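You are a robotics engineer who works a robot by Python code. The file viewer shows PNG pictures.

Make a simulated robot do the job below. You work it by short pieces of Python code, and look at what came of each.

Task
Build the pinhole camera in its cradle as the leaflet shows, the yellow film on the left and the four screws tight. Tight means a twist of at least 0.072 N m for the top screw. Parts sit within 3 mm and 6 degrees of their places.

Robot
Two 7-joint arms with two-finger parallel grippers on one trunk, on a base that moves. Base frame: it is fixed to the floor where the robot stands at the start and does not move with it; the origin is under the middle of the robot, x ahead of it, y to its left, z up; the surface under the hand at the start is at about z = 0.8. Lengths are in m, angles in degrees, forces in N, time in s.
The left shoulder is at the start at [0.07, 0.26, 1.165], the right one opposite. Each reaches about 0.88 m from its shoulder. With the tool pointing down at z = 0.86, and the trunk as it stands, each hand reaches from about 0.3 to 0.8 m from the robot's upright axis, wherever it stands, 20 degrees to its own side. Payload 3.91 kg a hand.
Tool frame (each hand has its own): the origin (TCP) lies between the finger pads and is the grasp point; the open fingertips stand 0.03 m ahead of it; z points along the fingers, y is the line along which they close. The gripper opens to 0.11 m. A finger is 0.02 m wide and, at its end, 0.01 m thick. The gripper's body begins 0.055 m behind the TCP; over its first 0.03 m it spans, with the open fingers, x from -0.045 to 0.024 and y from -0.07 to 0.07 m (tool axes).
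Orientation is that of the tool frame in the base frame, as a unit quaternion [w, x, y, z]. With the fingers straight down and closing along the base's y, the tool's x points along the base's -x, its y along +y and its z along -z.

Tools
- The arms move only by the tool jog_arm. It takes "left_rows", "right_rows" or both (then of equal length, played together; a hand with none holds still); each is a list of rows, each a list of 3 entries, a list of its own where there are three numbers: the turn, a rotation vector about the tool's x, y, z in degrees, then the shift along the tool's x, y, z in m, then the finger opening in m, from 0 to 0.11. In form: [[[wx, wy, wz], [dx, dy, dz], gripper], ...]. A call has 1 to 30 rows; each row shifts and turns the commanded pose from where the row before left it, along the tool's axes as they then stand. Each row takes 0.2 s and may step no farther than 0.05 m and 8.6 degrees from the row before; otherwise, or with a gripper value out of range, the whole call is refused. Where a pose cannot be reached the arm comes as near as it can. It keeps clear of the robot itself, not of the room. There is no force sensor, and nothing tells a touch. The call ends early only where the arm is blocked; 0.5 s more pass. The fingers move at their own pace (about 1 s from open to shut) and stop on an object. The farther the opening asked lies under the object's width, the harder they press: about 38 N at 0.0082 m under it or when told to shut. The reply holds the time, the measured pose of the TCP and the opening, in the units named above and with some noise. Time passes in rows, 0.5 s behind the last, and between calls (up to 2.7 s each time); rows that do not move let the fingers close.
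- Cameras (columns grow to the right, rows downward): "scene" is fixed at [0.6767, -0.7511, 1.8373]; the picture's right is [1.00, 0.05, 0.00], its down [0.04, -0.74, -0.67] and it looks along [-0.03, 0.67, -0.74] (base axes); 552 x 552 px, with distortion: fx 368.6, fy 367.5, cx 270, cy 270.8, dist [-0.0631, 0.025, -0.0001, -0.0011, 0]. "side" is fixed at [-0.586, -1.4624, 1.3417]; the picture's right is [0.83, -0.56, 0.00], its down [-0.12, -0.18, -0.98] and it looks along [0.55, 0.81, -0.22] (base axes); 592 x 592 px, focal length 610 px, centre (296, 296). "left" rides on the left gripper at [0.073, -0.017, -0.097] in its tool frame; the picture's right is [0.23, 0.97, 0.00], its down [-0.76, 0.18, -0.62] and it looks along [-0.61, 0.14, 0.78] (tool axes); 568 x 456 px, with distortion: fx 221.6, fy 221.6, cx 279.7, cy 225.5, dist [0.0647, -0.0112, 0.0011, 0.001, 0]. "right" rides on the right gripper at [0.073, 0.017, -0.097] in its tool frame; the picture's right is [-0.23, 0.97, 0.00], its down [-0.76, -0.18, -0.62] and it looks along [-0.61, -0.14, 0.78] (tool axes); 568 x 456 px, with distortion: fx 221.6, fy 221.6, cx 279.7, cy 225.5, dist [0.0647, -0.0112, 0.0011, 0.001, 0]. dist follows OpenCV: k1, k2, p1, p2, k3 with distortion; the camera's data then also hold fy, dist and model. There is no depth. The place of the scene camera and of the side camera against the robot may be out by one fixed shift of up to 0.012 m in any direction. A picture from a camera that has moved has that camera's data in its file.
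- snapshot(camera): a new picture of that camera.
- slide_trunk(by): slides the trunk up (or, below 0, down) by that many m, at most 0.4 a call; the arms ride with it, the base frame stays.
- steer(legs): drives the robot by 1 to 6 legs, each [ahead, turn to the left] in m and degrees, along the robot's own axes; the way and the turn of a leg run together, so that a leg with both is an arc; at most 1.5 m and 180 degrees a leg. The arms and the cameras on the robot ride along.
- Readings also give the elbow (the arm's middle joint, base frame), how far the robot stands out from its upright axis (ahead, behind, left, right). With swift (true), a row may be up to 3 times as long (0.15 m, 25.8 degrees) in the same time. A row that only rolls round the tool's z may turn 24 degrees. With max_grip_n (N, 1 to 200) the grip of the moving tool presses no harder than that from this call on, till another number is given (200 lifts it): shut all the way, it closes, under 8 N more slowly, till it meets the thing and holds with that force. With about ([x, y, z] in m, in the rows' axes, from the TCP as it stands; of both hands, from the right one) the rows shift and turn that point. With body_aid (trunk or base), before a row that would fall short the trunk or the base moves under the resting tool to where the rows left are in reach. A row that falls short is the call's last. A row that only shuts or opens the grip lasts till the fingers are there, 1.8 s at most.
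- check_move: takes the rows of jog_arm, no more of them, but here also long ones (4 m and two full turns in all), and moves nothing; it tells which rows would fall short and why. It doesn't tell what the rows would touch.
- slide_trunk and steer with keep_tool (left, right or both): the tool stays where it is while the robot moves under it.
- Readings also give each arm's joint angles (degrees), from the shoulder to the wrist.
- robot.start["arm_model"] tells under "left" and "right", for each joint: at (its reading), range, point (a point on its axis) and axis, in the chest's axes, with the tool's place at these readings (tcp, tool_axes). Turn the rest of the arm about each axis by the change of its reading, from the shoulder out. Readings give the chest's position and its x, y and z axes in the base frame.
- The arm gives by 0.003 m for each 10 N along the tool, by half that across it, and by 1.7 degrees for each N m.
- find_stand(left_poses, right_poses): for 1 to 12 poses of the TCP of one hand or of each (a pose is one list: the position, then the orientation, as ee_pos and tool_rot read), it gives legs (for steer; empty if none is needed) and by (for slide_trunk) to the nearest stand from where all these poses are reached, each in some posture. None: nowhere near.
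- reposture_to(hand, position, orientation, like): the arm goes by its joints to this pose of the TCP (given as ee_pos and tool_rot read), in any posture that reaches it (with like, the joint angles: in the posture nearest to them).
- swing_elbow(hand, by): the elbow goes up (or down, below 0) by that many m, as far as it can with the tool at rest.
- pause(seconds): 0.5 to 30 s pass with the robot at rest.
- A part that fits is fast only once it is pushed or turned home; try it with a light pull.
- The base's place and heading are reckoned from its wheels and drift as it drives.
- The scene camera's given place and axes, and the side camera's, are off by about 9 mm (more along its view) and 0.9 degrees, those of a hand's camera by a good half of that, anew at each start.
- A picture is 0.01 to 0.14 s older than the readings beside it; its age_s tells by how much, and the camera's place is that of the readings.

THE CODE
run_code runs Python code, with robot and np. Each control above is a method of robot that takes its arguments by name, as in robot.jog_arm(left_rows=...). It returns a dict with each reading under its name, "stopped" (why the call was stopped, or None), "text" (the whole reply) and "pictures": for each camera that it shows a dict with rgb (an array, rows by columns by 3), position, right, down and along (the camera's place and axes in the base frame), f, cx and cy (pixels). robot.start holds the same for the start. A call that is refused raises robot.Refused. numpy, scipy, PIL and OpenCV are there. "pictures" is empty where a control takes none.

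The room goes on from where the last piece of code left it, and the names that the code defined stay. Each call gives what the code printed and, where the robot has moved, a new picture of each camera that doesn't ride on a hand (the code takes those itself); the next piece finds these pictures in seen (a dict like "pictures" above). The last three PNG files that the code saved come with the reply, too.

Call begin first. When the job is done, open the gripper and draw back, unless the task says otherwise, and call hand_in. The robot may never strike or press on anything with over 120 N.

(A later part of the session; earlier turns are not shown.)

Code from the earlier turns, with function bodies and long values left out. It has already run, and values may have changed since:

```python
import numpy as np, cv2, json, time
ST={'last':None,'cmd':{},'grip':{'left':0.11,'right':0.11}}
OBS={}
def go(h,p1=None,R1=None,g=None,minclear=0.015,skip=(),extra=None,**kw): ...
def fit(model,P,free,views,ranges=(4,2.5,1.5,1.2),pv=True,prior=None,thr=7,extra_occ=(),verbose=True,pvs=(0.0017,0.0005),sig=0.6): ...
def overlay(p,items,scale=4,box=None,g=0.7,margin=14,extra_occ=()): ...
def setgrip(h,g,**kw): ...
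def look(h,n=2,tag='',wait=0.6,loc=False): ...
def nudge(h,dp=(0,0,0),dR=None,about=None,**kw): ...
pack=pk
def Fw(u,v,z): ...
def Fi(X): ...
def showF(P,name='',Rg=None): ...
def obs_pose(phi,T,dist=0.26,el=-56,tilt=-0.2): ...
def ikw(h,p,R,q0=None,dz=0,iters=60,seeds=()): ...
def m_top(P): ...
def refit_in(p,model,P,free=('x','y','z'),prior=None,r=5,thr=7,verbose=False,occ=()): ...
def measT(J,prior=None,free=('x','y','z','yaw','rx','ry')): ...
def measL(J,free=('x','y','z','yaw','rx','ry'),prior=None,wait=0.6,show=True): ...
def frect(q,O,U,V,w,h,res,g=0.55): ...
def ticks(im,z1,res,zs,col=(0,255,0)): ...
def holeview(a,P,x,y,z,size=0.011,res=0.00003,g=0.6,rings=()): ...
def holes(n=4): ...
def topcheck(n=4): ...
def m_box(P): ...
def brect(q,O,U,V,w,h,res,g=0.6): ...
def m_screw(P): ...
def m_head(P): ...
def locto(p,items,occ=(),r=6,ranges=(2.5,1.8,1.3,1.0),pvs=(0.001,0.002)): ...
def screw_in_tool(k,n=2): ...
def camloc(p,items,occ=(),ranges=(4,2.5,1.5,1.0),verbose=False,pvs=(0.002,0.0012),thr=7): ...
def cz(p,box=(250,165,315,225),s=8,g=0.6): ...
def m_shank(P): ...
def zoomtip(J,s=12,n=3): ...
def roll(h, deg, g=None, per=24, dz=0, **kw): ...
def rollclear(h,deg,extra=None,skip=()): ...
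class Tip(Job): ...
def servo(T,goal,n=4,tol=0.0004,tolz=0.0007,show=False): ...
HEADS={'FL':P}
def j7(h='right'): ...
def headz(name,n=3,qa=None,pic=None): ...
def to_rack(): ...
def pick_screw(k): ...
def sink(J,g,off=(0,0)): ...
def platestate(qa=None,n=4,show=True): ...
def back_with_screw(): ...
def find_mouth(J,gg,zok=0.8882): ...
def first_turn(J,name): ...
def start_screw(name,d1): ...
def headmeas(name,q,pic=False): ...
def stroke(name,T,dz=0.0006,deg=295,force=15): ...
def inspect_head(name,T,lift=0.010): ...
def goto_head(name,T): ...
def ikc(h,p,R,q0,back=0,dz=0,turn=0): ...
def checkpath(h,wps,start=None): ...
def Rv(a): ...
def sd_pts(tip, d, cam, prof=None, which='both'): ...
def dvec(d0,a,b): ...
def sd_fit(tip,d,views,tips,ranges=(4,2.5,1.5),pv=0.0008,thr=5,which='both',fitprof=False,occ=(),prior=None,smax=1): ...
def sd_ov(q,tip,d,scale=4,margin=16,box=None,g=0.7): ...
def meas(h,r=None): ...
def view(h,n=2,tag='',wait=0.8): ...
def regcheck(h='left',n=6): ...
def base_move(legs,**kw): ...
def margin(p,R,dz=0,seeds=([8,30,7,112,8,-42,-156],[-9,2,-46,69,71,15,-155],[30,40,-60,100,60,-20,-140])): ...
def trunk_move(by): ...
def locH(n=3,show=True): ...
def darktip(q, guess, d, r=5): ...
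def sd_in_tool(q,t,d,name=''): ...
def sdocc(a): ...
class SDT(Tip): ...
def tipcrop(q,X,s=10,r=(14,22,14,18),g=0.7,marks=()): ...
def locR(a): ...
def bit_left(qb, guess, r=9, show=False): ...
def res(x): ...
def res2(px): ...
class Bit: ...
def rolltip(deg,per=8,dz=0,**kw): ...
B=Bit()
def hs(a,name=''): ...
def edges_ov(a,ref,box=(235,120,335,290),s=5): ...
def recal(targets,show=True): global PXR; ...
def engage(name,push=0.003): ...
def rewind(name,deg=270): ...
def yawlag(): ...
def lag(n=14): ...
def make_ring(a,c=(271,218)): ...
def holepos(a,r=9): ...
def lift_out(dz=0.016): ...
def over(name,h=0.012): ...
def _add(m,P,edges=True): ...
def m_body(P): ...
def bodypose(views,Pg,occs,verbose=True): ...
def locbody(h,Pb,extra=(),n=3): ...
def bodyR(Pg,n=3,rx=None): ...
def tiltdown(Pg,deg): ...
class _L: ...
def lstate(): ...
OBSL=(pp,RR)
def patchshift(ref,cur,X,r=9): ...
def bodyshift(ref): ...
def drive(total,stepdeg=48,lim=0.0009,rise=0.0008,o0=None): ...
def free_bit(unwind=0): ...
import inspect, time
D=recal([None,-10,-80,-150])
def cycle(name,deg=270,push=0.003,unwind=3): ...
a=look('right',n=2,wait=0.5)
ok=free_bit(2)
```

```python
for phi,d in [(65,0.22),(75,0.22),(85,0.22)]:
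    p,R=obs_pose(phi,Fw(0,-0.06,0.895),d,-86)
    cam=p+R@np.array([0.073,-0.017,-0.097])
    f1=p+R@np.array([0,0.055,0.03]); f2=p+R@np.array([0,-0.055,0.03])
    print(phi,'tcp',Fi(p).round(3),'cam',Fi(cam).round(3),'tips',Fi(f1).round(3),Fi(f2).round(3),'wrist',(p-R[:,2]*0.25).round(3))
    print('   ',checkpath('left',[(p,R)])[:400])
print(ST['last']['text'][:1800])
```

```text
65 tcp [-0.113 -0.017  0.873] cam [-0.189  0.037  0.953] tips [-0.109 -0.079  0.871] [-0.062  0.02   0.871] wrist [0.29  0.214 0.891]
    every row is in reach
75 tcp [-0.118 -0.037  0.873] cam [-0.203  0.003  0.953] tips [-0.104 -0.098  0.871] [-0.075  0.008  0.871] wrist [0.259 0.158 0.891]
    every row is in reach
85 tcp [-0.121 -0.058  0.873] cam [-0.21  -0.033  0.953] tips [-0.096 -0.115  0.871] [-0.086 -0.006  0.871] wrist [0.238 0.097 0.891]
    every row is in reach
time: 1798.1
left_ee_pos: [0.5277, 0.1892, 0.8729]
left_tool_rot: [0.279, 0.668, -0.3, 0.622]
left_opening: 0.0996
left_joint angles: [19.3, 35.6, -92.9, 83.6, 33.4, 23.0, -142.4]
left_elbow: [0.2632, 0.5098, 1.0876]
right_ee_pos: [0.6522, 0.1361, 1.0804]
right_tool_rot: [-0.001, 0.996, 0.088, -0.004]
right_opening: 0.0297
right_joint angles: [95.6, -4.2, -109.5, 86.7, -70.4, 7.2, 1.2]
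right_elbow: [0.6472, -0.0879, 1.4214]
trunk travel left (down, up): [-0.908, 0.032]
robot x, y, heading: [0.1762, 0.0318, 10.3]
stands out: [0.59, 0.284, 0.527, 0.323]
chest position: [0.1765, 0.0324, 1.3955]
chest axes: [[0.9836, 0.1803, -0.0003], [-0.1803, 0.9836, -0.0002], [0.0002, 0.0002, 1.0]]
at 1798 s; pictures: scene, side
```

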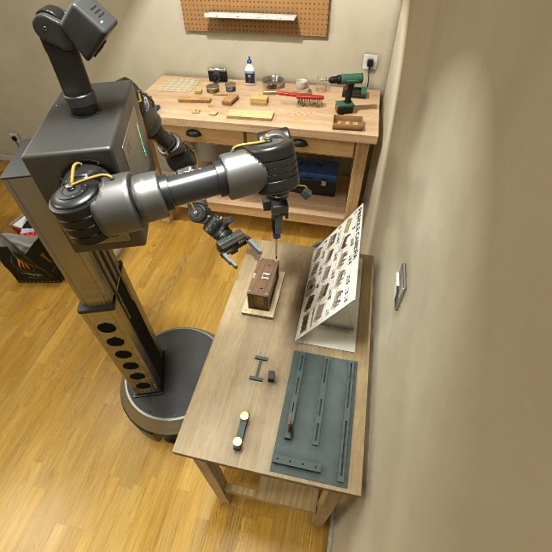

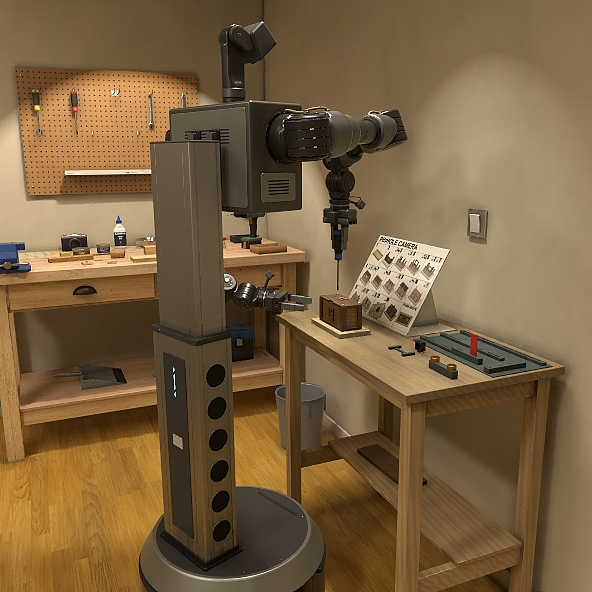

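```python
D=recal([None,-70,-140])
B.hist=[]; B.meas(n=3)
over('FL'); B.hist=[]; B.meas(n=3)
P,_=fit(m_head,HEADS['FL'],['x','y','z'],[B.q,B.qb],pv=False,extra_occ=[sdocc(B.q)],ranges=(1.5,1.2,1),thr=4,prior=dict(x=0.0003,y=0.0003),verbose=False); showF(P)
ok=engage('FL',0.002); print(ok,j7())
pack(B.pics('FL') if isinstance(B.pics('FL'),list) else [B.pics('FL')],'a.png')
```

```text
PXR [280.38 134.62] max res 0.34 z [172.8 171.5 171.5] TIPT [ -3.23  -1.18 171.53]
 tip [ 36.34  74.12 907.78] res 0.31 vis-cmd [ 5.43 -3.43  5.57] tilt [0.04 0.47] w 3.3 J7 -136.4 open 0.0297
 tip [-32.08  76.02 912.78] res 0.02 vis-cmd [ 1.88 -3.65  6.78] tilt [0.07 0.45] w 3.1 J7 -126.0 open 0.0297
 F u,v,z mm [-28.49  76.29 898.4 ] rot [0. 0. 0.]
 tip [-28.22  77.25 899.64] res 0.00 vis-cmd [ 2.18 -2.65  6.02] tilt [0.03 0.41] w 3.6 J7 -127.1 open 0.0297
 tip [-27.69  76.54 900.19] res 0.00 vis-cmd [ 2.86 -2.86  6.19] tilt [0.1  0.46] w 3.6 J7 -127.1 open 0.0297
 tip [-27.77  76.49 900.15] res 0.00 vis-cmd [ 3.07 -2.81  6.08] tilt [0.1  0.46] w 3.6 J7 -127.1 open 0.0297
 tip [-27.77  76.53 900.22] res 0.00 vis-cmd [ 3.46 -2.5   5.92] tilt [0.11 0.46] w 3.6 J7 -127.1 open 0.0297
 tip [-28.45  75.47 899.77] res 0.06 vis-cmd [ 3.21 -3.5   5.43] tilt [0.02 0.37] w 3.6 J7 -127.0 open 0.0296
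 tip [-28.44  75.5  899.83] res 0.06 vis-cmd [ 3.33 -3.69  5.24] tilt [0.02 0.37] w 3.6 J7 -127.0 open 0.0296
 tip [-28.32  76.54 896.65] res 0.08 vis-cmd [ 3.54 -2.94  5.28] tilt [0.09 0.17] w 3.7 J7 -126.9 open 0.0296
   press -0.25
 tip [-28.29  76.51 896.6 ] res 0.10 vis-cmd [ 3.56 -2.96  8.73] tilt [0.19 0.26] w 3.7 J7 -127.0 open 0.0296
   press 3.20
True -127.0
at 1814 s; pictures: scene, side, a.png
```

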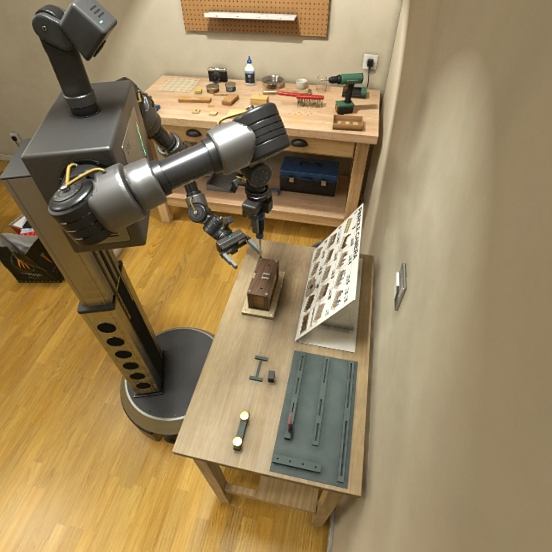

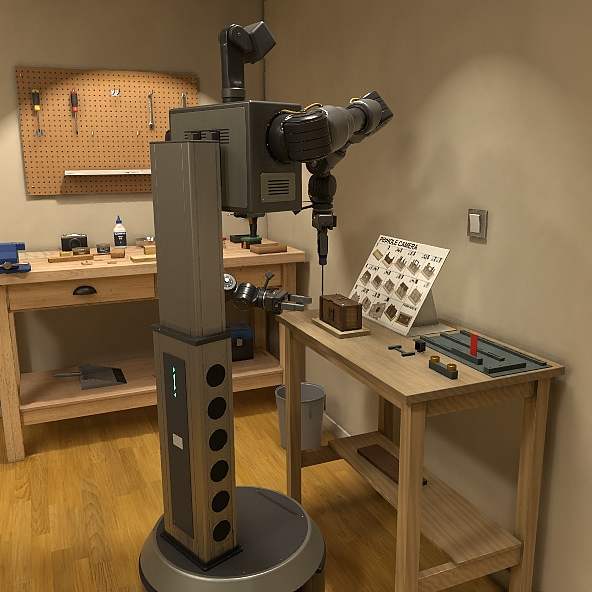

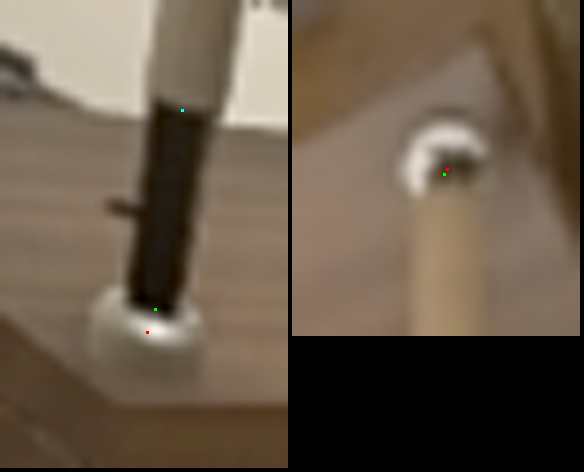

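```python
setgrip('right',0.0,max_grip_n=8); B.meas(); a0=B.a
o0=ST['last']['right_opening']
r=drive(130,10,lim=0.0006,rise=0.0008,o0=o0); print(r)
pack([cz(a0,(230,120,340,290),4),cz(B.a,(230,120,340,290),4)],'a.png')
```

```text
tip [-28.3   76.35 896.59] res 0.28 vis-cmd [ 3.55 -3.13  8.72] tilt [0.27 0.56] w 3.7 J7 -127.2 open 0.0299
turned 10 J7 -118 tip [-28.92  76.97 896.72] res 0.4 press 3.34 open 29.8
turned 20 J7 -108 tip [-29.02  76.87 896.82] res 0.3 press 3.47 open 29.8
turned 30 J7 -100 tip [-29.33  77.06 896.86] res 0.4 press 3.53 open 29.7
turned 40 J7 -90 tip [-29.29  76.89 895.81] res 0.4 press 2.50 open 29.7
turned 50 J7 -82 tip [-25.78  74.86 891.43] res 0.5 press -1.86 open 30.2
turned 60 J7 -72 tip [-28.33  76.28 895.82] res 0.2 press 2.56 open 32.3
HANDLE TURNS IN THE FINGERS
(60, 'slip')
at 1823 s; pictures: scene, side, a.png
```

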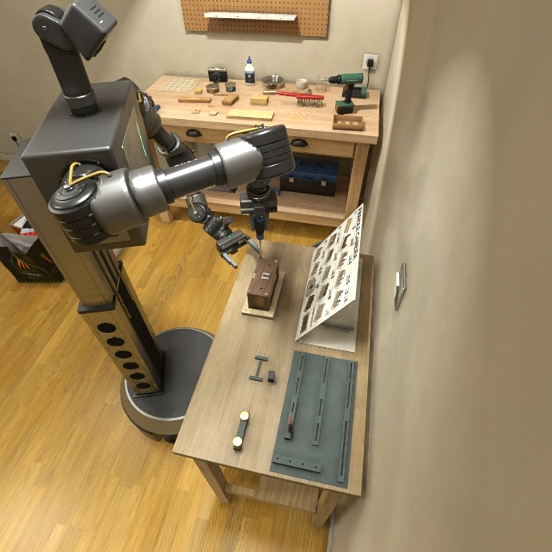

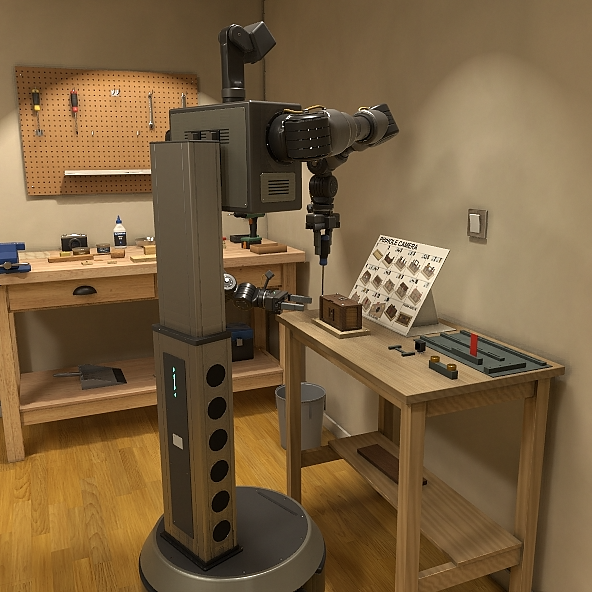

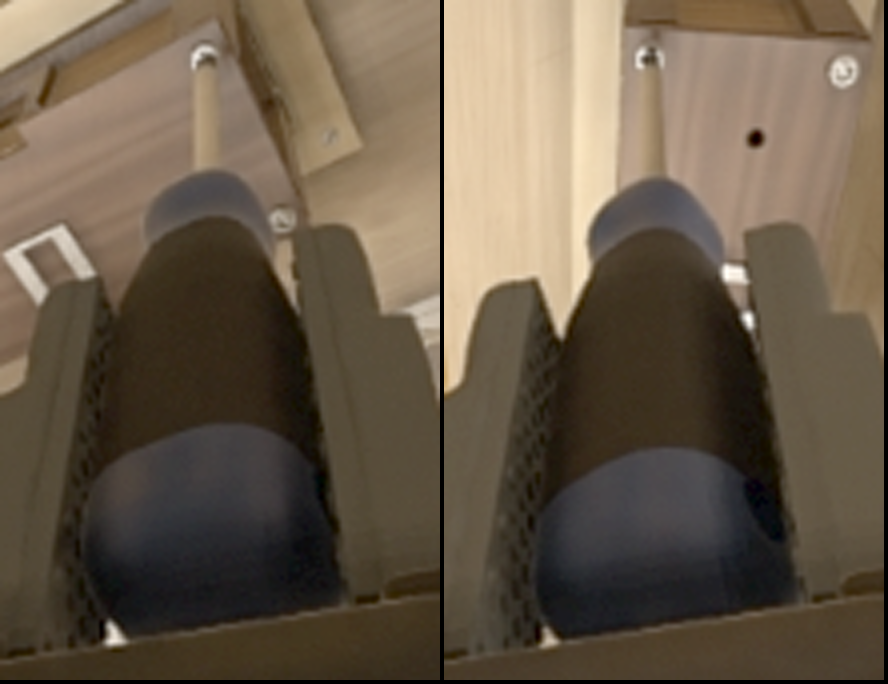

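```python
ok=free_bit(2); print(ok)
B.meas()
pack([cz(B.a,(230,120,340,290),4)],'a.png')
```

```text
tip [-28.24  76.18 895.62] res 0.14 vis-cmd [ 3.62 -3.29  7.88] tilt [0.25 0.52] w 5.0 J7 -73.3 open 0.0323
   body shift px [[0.2, 0.0], [0.2, 0.0], [0.0, 0.0]]
   body shift px [[0.5, 0.0], [0.2, 0.0], [0.2, 0.0]]
   body shift px [[0.2, 0.0], [0.2, 0.0], [0.2, 0.0]]
   body shift px [[0.2, 0.0], [0.2, 0.0], [0.2, 0.0]]
True
 tip [-27.82  76.28 907.92] res 0.02 vis-cmd [ 4.04 -3.2   7.33] tilt [0.23 0.6 ] w 4.4 J7 -73.0 open 0.0321
at 1830 s; pictures: scene, side, a.png
```

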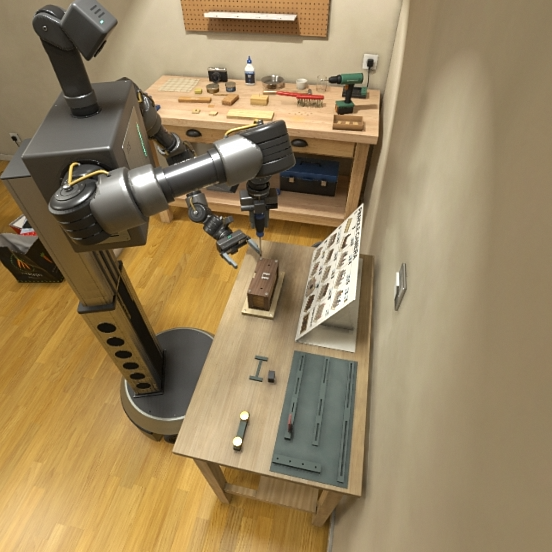

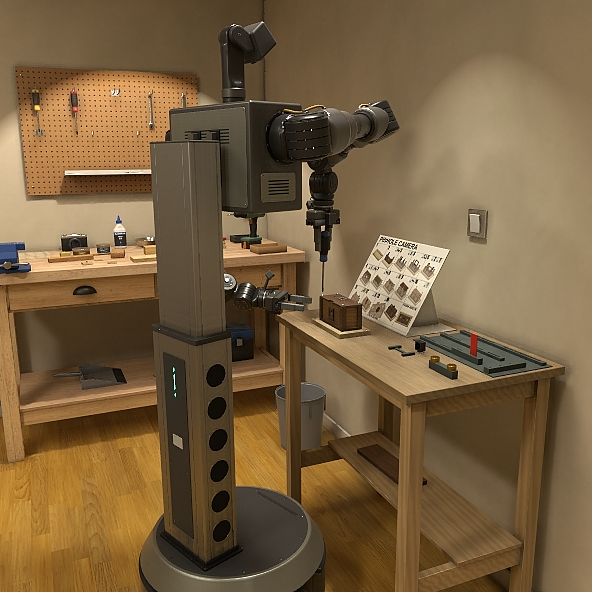

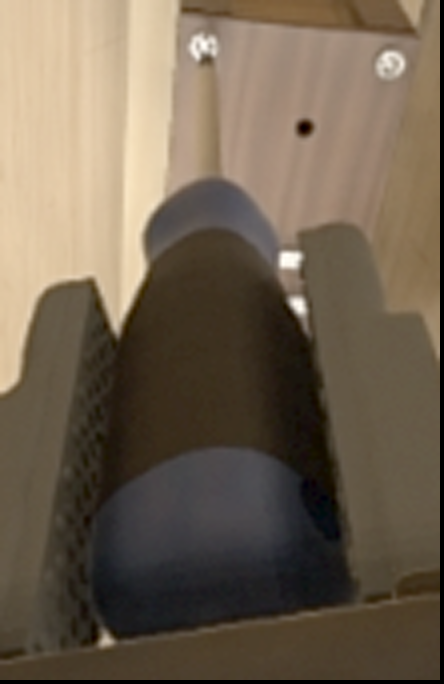

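```python
OBSR=obs_pose(75,Fw(0,-0.06,0.895),0.22,-86)
w1=obs_pose(56,Fw(0,0.04,0.895),0.26,-86); w2=obs_pose(70,Fw(0,-0.03,0.895),0.25,-86)
for w in (w1,w2,OBSR): go('left',*w)
nudge('right',(0,0,0.012),step=0.01)
tc=B.tipcmd(); print(Fi(tc))
tgt=Fw(-0.0294,-0.0759,0.922)-B.off[0]*[1,1,1]; 
print(checkpath('right',[(ST['cmd']['right'][0]+tgt-tc,ST['cmd']['right'][1])]))
nudge('right',tgt-tc,step=0.02)
b=look('left',n=2,wait=0.5); a=look('right',n=2,wait=0)
pack([a['rgb'],b['rgb']],'a.png'); print(j7(), ST['last']['right_joint angles'])
```

```text
left t 1831.3 pos [0.4971 0.214  0.8843] err mm [1.2 1.8 0.3] rot err [ 0.03  0.01 -0.29] open 0.0996 J [15.2, 40.2, -92.6, 89.7, 37.6, 21.3, -144.9] stop None
left t 1832.3 pos [0.4681 0.1057 0.8813] err mm [-1.5 -0.5 -0.1] rot err [ 0.12 -0.26  0.25] open 0.0996 J [3.8, 23.7, -91.2, 88.2, 51.2, 9.9, -158.3] stop None
left t 1833.2 pos [0.4837 0.0518 0.8745] err mm [-0.8  0.3  1. ] rot err [-0.13  0.1  -0.06] open 0.0996 J [1.5, 13.4, -88.6, 80.5, 53.2, 8.3, -160.5] stop None
[-0.0319  0.0795  0.9126]
every row is in reach
-65.8 [102.4, 11.1, -116.2, 126.9, -63.2, -3.7, -65.8]
at 1837 s; pictures: scene, side, a.png
```

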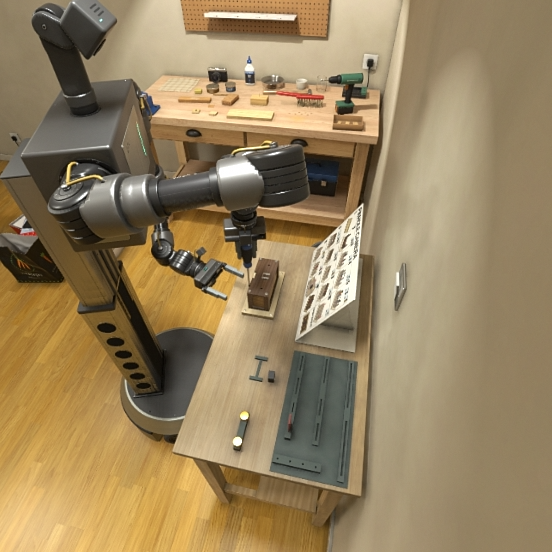

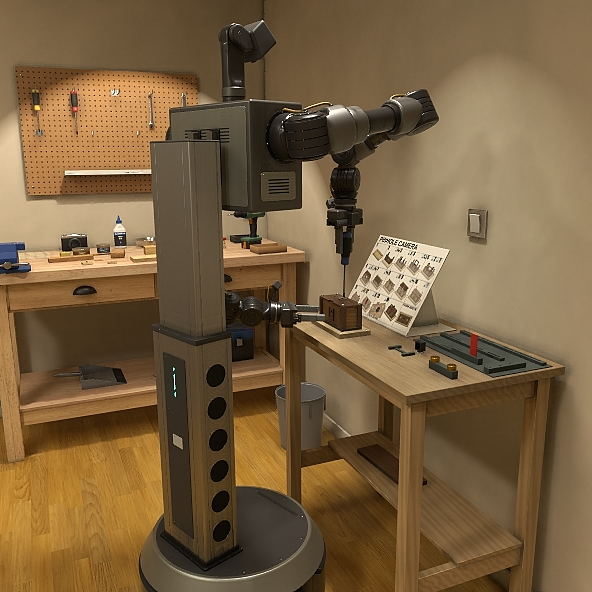

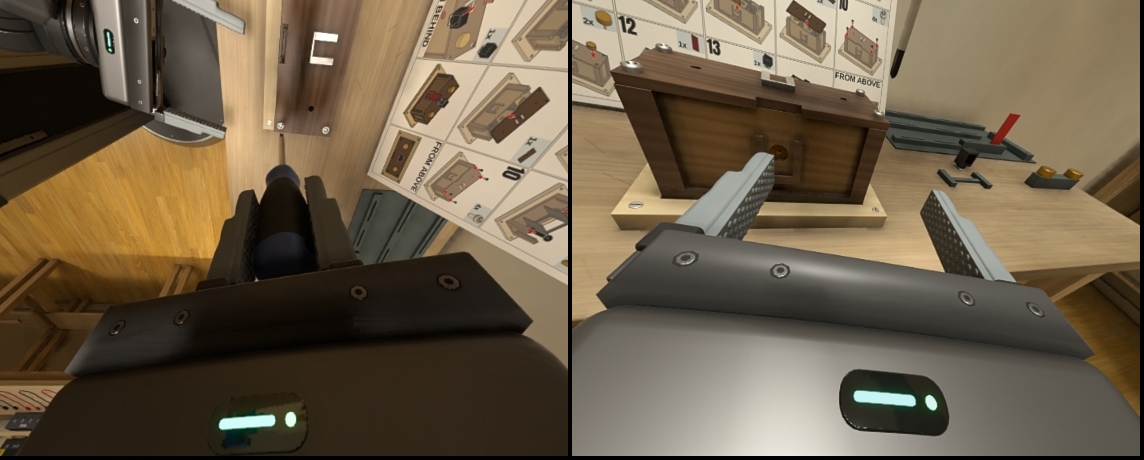

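```python
nudge('right',(0,0,-0.006),step=0.004)
D=recal([None,10,-110,-150])
B.hist=[]; B.meas(n=3)
ims=[]
for nm in ['FR','BR']:
    print(nm,end=' '); showF(HEADS[nm])
    P,_=fit(m_head,HEADS[nm],['x','y','z'],[B.q,B.qb],pv=False,extra_occ=[sdocc(B.q)],ranges=(2,1.5,1.2,1),thr=4,prior=dict(x=0.0003,y=0.0003),verbose=False); showF(P); HEADS[nm]=P
    ims+=[overlay(B.qb,[(m_head,P)],12,margin=10),overlay(B.q,[(m_head,P)],12,margin=10)]
pack(ims+B.pics('FR') if isinstance(B.pics('FR'),list) else ims+[B.pics('FR')],'a.png'); print(ST['last']['right_joint angles'])
```

```text
PXR [280.24 135.02] max res 0.4 z [170.2 171.2 171.9 171.8] TIPT [ -3.61  -1.44 171.5 ]
 tip [-25.44 -76.12 915.49] res 0.40 vis-cmd [ 4.06 -6.25  6.82] tilt [0.17 0.65] w 3.0 J7 -150.1 open 0.0321
FR  F u,v,z mm [-29.5  -75.91 898.84] rot [0. 0. 0.]
 F u,v,z mm [-29.37 -75.81 898.97] rot [0. 0. 0.]
BR  F u,v,z mm [ 27.92 -75.97 898.97] rot [0. 0. 0.]
 F u,v,z mm [ 27.9  -76.03 898.92] rot [0. 0. 0.]
[103.0, 10.3, -118.0, 126.7, -61.3, -4.0, -150.1]
at 1844 s; pictures: scene, side, a.png
```

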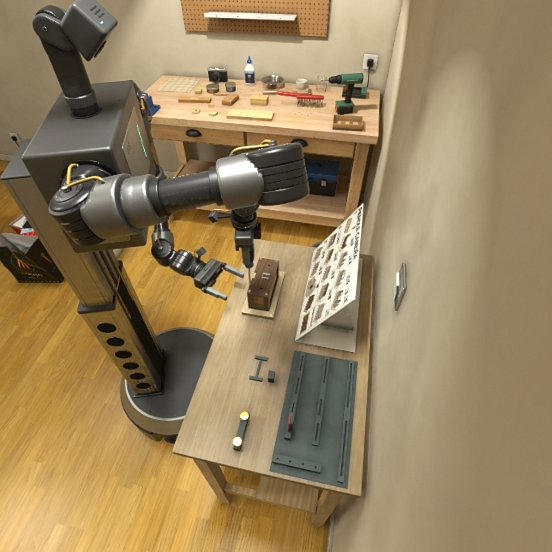

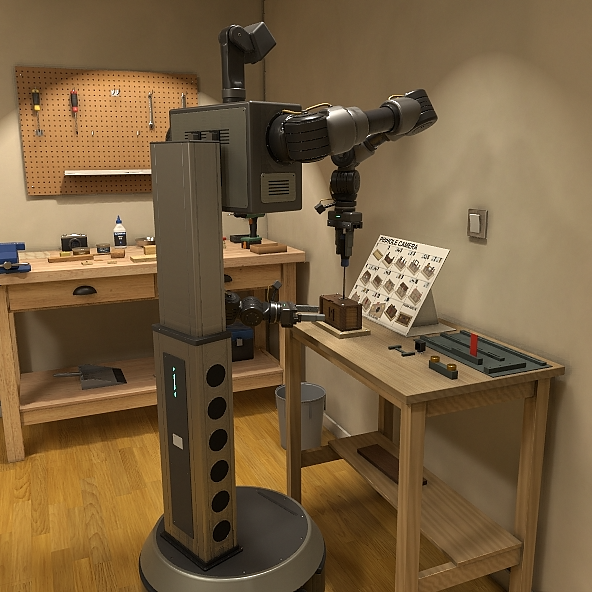

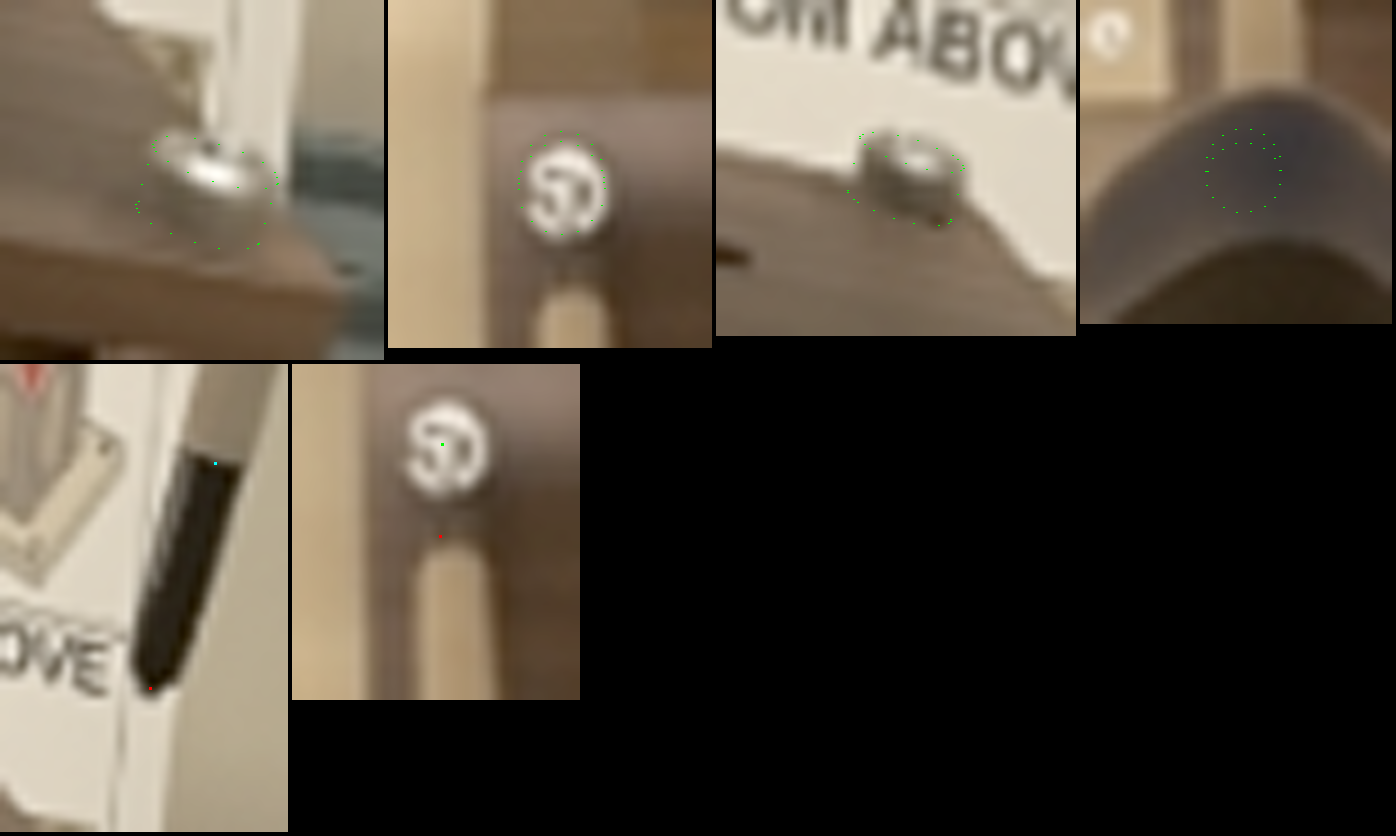

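```python
over('FR'); B.meas()
ok=engage('FR',0.002); print(ok,j7())
pack(B.pics('FR') if isinstance(B.pics('FR'),list) else [B.pics('FR')],'a.png')
```

```text
tip [-29.16 -75.61 913.13] res 0.40 vis-cmd [ 4.27 -6.05  7.13] tilt [0.16 0.58] w 3.1 J7 -149.5 open 0.0321
 tip [-28.94 -75.39 901.24] res 0.30 vis-cmd [ 4.7  -5.63  7.4 ] tilt [0.21 0.6 ] w 3.5 J7 -150.4 open 0.0321
 tip [-30.06 -75.62 900.93] res 0.22 vis-cmd [ 3.8  -5.64  7.23] tilt [0.13 0.51] w 3.5 J7 -150.2 open 0.0321
 tip [-29.56 -76.6  900.54] res 0.35 vis-cmd [ 4.07 -6.56  6.82] tilt [0.16 0.58] w 3.5 J7 -150.3 open 0.0321
 tip [-29.37 -76.55 901.17] res 0.26 vis-cmd [ 4.2  -6.68  7.36] tilt [0.17 0.56] w 3.5 J7 -150.3 open 0.0321
 tip [-29.19 -75.62 901.25] res 0.23 vis-cmd [ 4.2  -6.11  7.42] tilt [0.14 0.55] w 3.5 J7 -150.3 open 0.0321
 tip [-28.42 -76.2  897.75] res 0.11 vis-cmd [ 5.11 -6.84  7.48] tilt [-0.    0.24] w 3.8 J7 -150.3 open 0.0321
   press 0.28
 tip [-28.38 -76.21 897.56] res 0.15 vis-cmd [ 5.15 -6.85 10.79] tilt [0.08 0.13] w 3.6 J7 -150.2 open 0.0321
   press 3.59
True -150.2
at 1854 s; pictures: scene, side, a.png
```

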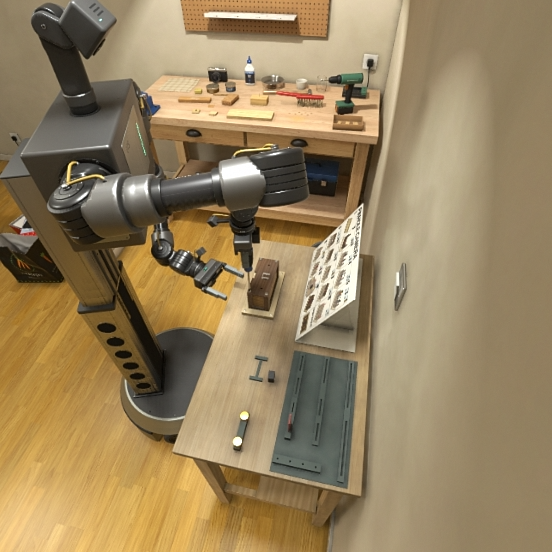

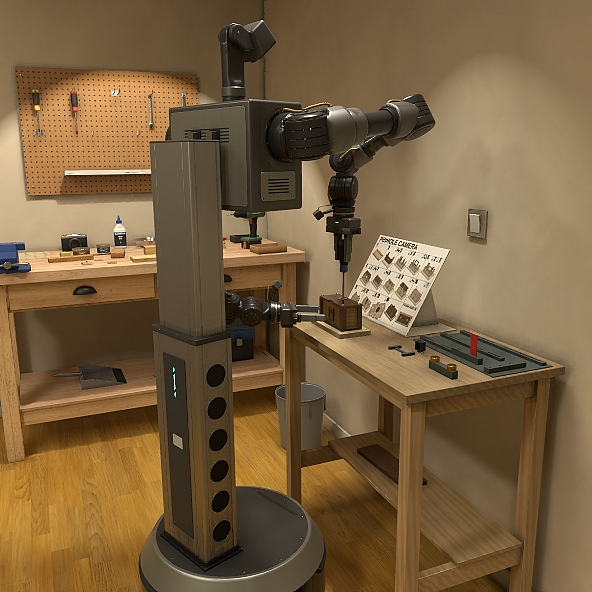

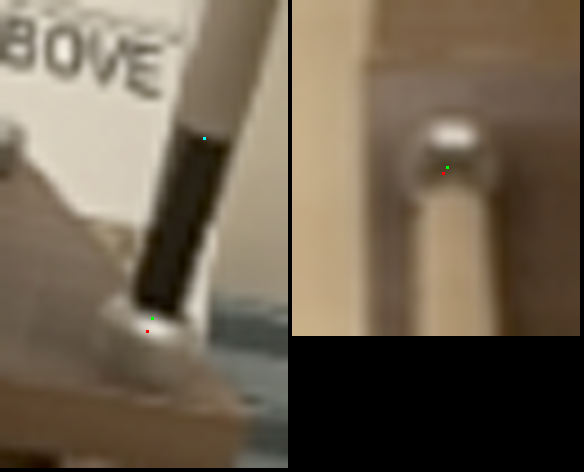

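```python
setgrip('right',0.0,max_grip_n=10); B.meas(); a0=B.a
o0=ST['last']['right_opening']
r=drive(312,24,lim=0.0007,rise=0.0010,o0=o0); print(r)
pack([cz(a0,(230,120,340,290),4),cz(B.a,(230,120,340,290),4)]+B.pics('FR') if isinstance(B.pics('FR'),list) else [cz(a0,(230,120,340,290),4),cz(B.a,(230,120,340,290),4),B.pics('FR')],'a.png')
```

```text
tip [-29.17 -75.91 897.68] res 0.01 vis-cmd [ 4.36 -6.55 10.92] tilt [-0.27  0.33] w 3.8 J7 -150.3 open 0.0322
turned 24 J7 -127 tip [-29.61 -75.51 897.77] res 0.1 press 3.86 open 32.2
turned 48 J7 -103 tip [-30.15 -75.19 897.85] res 0.3 press 3.99 open 32.2
turned 72 J7 -80 tip [-29.84 -75.27 897.65] res 0.5 press 3.85 open 32.2
turned 96 J7 -56 tip [-29.81 -75.28 896.78] res 0.7 press 3.02 open 32.0
turned 120 J7 -32 tip [-29.54 -75.13 896.67] res 0.7 press 2.96 open 32.0
turned 144 J7 -9 tip [-29.65 -75.26 896.6 ] res 0.7 press 2.96 open 32.0
turned 168 J7 15 tip [-29.99 -75.08 896.67] res 0.7 press 3.08 open 32.0
turned 192 J7 39 tip [-29.84 -75.16 896.49] res 0.8 press 2.95 open 32.0
turned 216 J7 63 tip [-29.19 -75.24 896.34] res 0.6 press 2.85 open 32.0
turned 240 J7 88 tip [-29.07 -75.38 896.32] res 0.6 press 2.88 open 32.0
turned 264 J7 112 tip [-28.91 -75.44 896.31] res 0.7 press 2.93 open 31.9
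turned 288 J7 137 tip [-28.64 -75.39 896.15] res 0.6 press 2.82 open 31.9
turned 312 J7 160 tip [-28.98 -75.63 896.15] res 0.1 press 2.87 open 31.9
(312, None)
at 1875 s; pictures: scene, side, a.png
```

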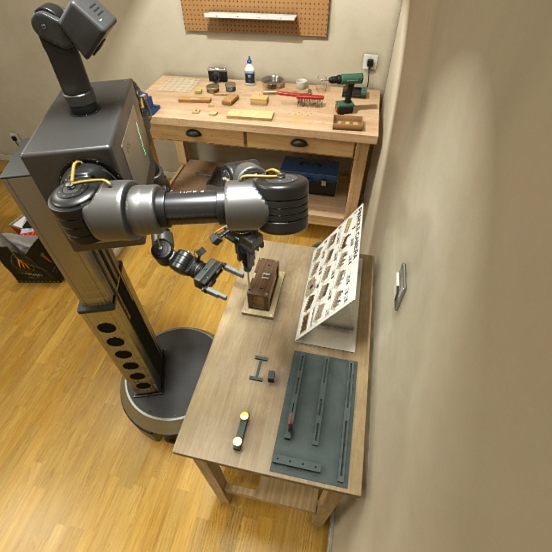

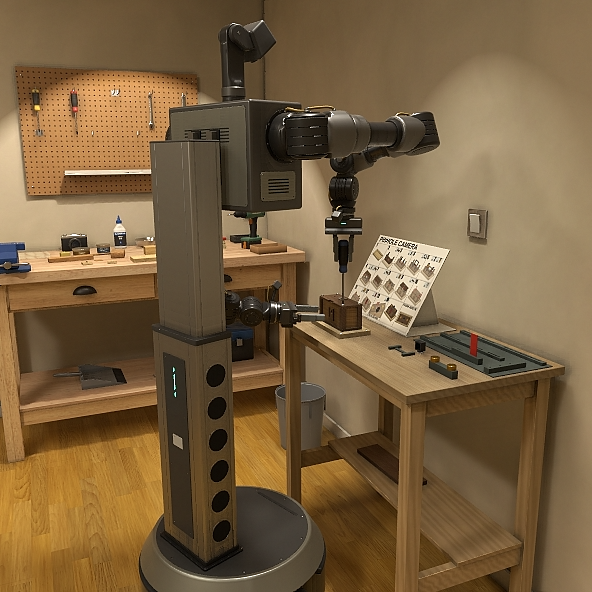

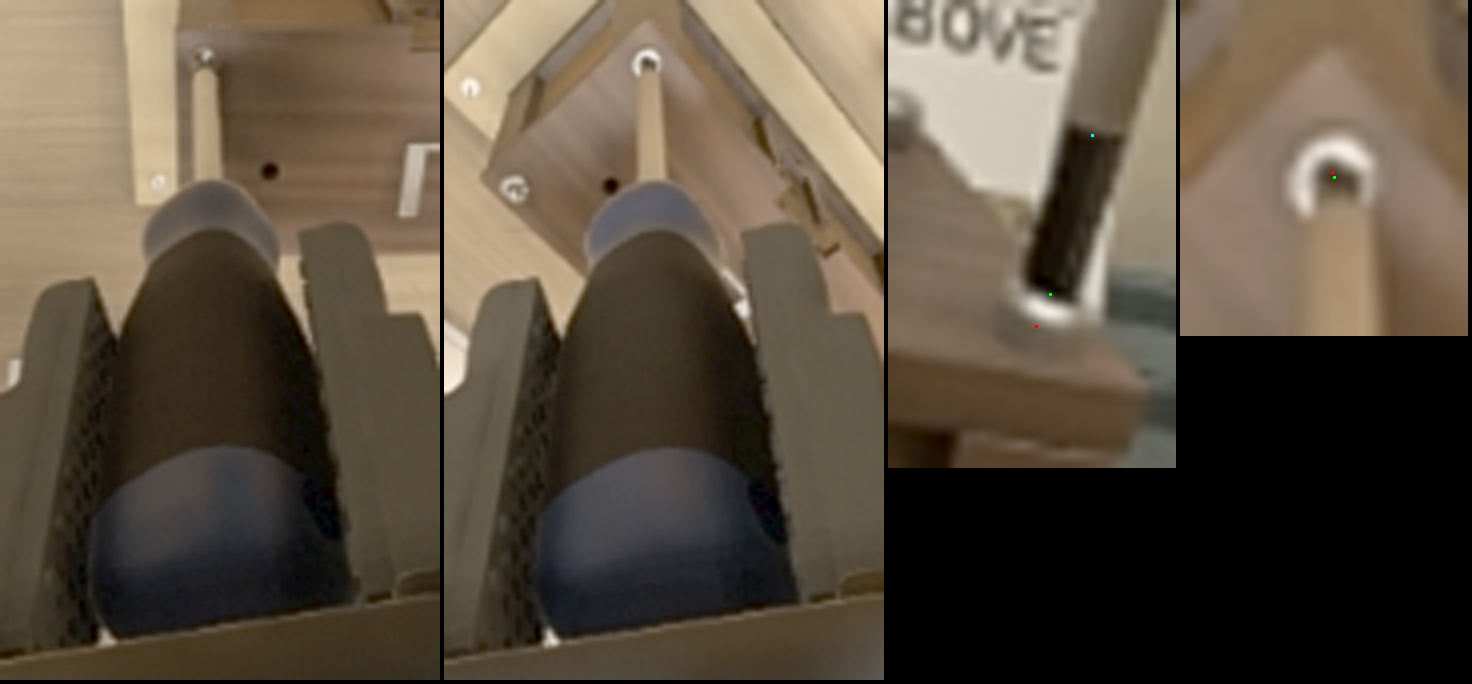

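```python
ok=cycle('FR',270,push=0.002,unwind=2); print(ok,j7())
if ok:
    setgrip('right',0.0,max_grip_n=9); B.meas(); a0=B.a
    o0=ST['last']['right_opening']
    r=drive(272,16,lim=0.0006,rise=0.0010,o0=o0); print(r)
    pack([cz(a0,(230,120,340,290),4),cz(B.a,(230,120,340,290),4)],'a.png')
```

```text
tip [-29.14 -75.63 896.15] res 0.02 vis-cmd [ 4.4  -6.27 10.07] tilt [-0.15  0.29] w 3.8 J7 158.7 open 0.0319
   body shift px [[0.2, 0.0], [0.2, 0.0], [0.5, 0.0]]
   body shift px [[-1.2, 0.0], [0.0, 0.0], [-0.5, 0.0]]
   body shift px [[0.5, 0.0], [0.0, 0.0], [0.5, 0.0]]
   body shift px [[0.5, 0.0], [0.0, 0.0], [0.5, 0.0]]
 tip [-30.33 -75.23 907.74] res 0.67 vis-cmd [ 3.21 -5.88  8.3 ] tilt [-0.17  0.44] w 3.9 J7 -107.6 open 0.0314
 F u,v,z mm [-29.32 -75.77 898.6 ] rot [0. 0. 0.]
 tip [-29.56 -74.62 914.62] res 0.67 vis-cmd [ 3.03 -4.68  8.62] tilt [-0.11  0.49] w 3.7 J7 -107.4 open 0.0314
 tip [-28.85 -76.98 900.75] res 0.62 vis-cmd [ 3.55 -5.85  8.4 ] tilt [-0.12  0.47] w 3.9 J7 -108.4 open 0.0314
 tip [-28.75 -76.95 900.88] res 0.62 vis-cmd [ 3.91 -6.41  8.42] tilt [-0.12  0.47] w 3.8 J7 -108.4 open 0.0314
 tip [-29.96 -76.15 900.51] res 0.62 vis-cmd [ 2.91 -5.99  8.02] tilt [-0.12  0.38] w 4.0 J7 -108.2 open 0.0314
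 tip [-29.92 -76.12 900.53] res 0.62 vis-cmd [ 2.91 -6.4   7.84] tilt [-0.13  0.38] w 4.0 J7 -108.2 open 0.0314
 tip [-28.63 -75.81 901.06] res 0.56 vis-cmd [ 3.98 -6.27  8.18] tilt [-0.17  0.42] w 3.8 J7 -108.4 open 0.0314
 tip [-28.74 -75.82 901.19] res 0.57 vis-cmd [ 3.9  -6.23  8.23] tilt [-0.18  0.43] w 3.8 J7 -108.4 open 0.0314
 tip [-29.92 -75.48 897.74] res 0.56 vis-cmd [ 3.05 -5.97  8.36] tilt [-0.07  0.49] w 4.1 J7 -108.5 open 0.0314
   press 0.27
 tip [-29.76 -75.3  896.32] res 0.53 vis-cmd [ 3.21 -5.79 10.44] tilt [-0.25  0.52] w 4.0 J7 -108.7 open 0.0318
   press 2.35
True -108.7
 tip [-29.84 -75.31 896.31] res 0.46 vis-cmd [ 3.13 -5.8  10.42] tilt [-0.24  0.02] w 4.0 J7 -107.9 open 0.0317
turned 16 J7 -93 tip [-29.71 -75.32 896.4 ] res 0.6 press 2.47 open 31.7
turned 32 J7 -77 tip [-29.6  -75.37 896.17] res 0.7 press 2.28 open 31.7
turned 48 J7 -61 tip [-29.32 -75.59 896.09] res 0.9 press 2.23 open 31.7
turned 64 J7 -46 tip [-29.53 -75.63 896.15] res 0.6 press 2.32 open 31.7
turned 80 J7 -29 tip [-29.34 -75.34 896.04] res 0.4 press 2.25 open 31.7
turned 96 J7 -14 tip [-29.62 -75.53 896.12] res 0.3 press 2.36 open 31.7
turned 112 J7 2 tip [-29.76 -75.34 896.14] res 0.4 press 2.42 open 31.7
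turned 128 J7 17 tip [-29.46 -75.34 896.05] res 0.5 press 2.37 open 31.7
turned 144 J7 33 tip [-29.45 -75.42 896.02] res 0.7 press 2.37 open 31.7
turned 160 J7 49 tip [-29.42 -75.24 896.08] res 0.6 press 2.47 open 31.7
turned 176 J7 65 tip [-29.19 -75.21 895.95] res 0.4 press 2.37 open 31.7
turned 192 J7 81 tip [-29.18 -75.37 895.96] res 0.6 press 2.42 open 31.7
turned 208 J7 98 tip [-29.82 -74.83 896.19] res 0.7 press 2.68 open 31.7
turned 224 J7 114 tip [-29.43 -75.01 896.21] res 0.8 press 2.74 open 31.8
turned 240 J7 130 tip [-27.53 -75.39 894.78] res 1.4 press 1.34 open 31.8
turned 256 J7 146 tip [-28.46 -75.37 895.97] res 0.7 press 2.57 open 32.0
BIT RODE UP
(256, 'cam')
at 1923 s; pictures: scene, side, a.png
```

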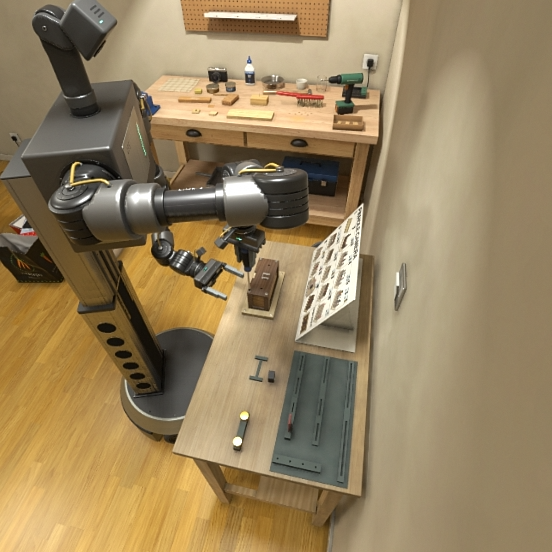

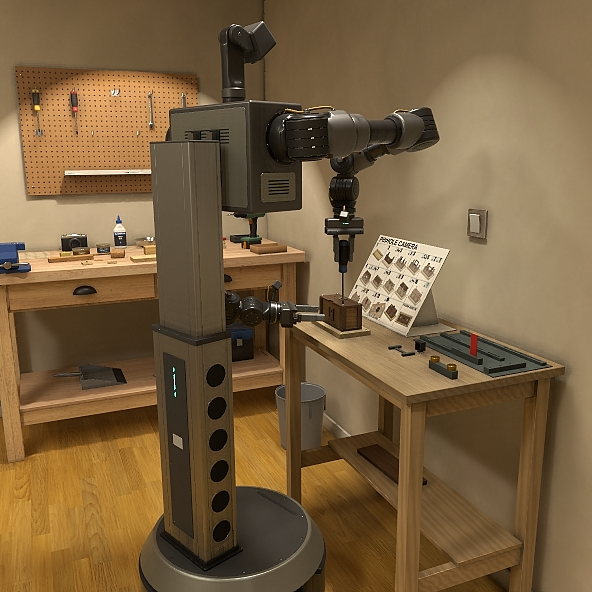

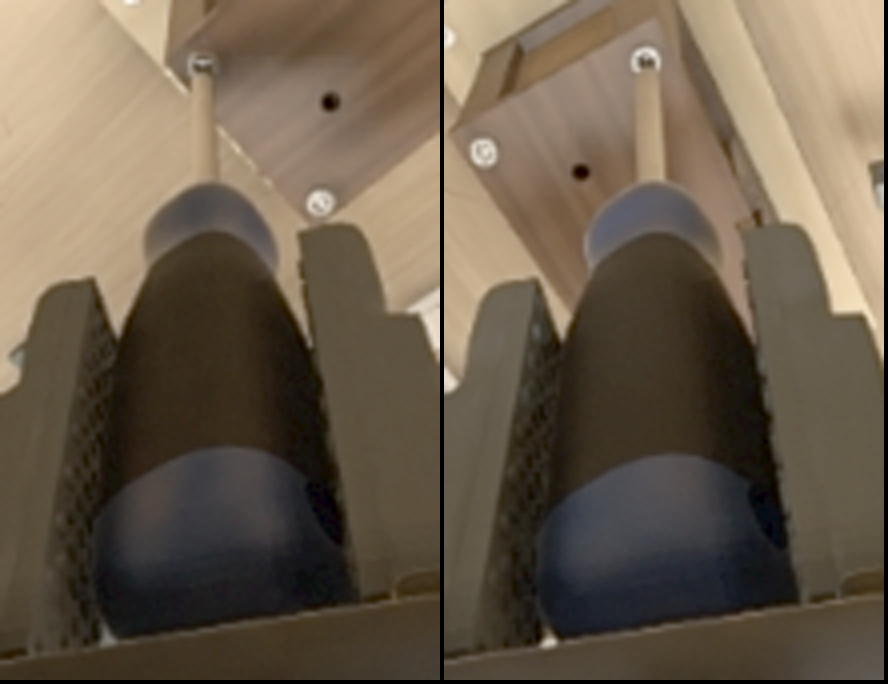

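```python
B.meas(); a1=B.a
for k in range(2):
    rolltip(9); B.meas(); 
    if ST['last']['right_opening']-o0>0.0008: break
pack([cz(a0,(230,120,340,290),4),cz(a1,(230,120,340,290),4),cz(B.a,(230,120,340,290),4)],'a.png')
```

```text
tip [-28.23 -75.41 895.92] res 0.74 vis-cmd [ 4.74 -5.9  10.61] tilt [0.02 0.25] w 3.4 J7 146.4 open 0.032
 tip [-29.1  -74.97 896.13] res 0.47 vis-cmd [ 3.88 -5.46 10.82] tilt [0.11 0.04] w 3.5 J7 155.7 open 0.032
 tip [-29.42 -75.06 896.3 ] res 0.48 vis-cmd [ 3.55 -5.55 10.99] tilt [0.13 0.11] w 4.0 J7 164.6 open 0.0321
at 1926 s; pictures: scene, side, a.png
```

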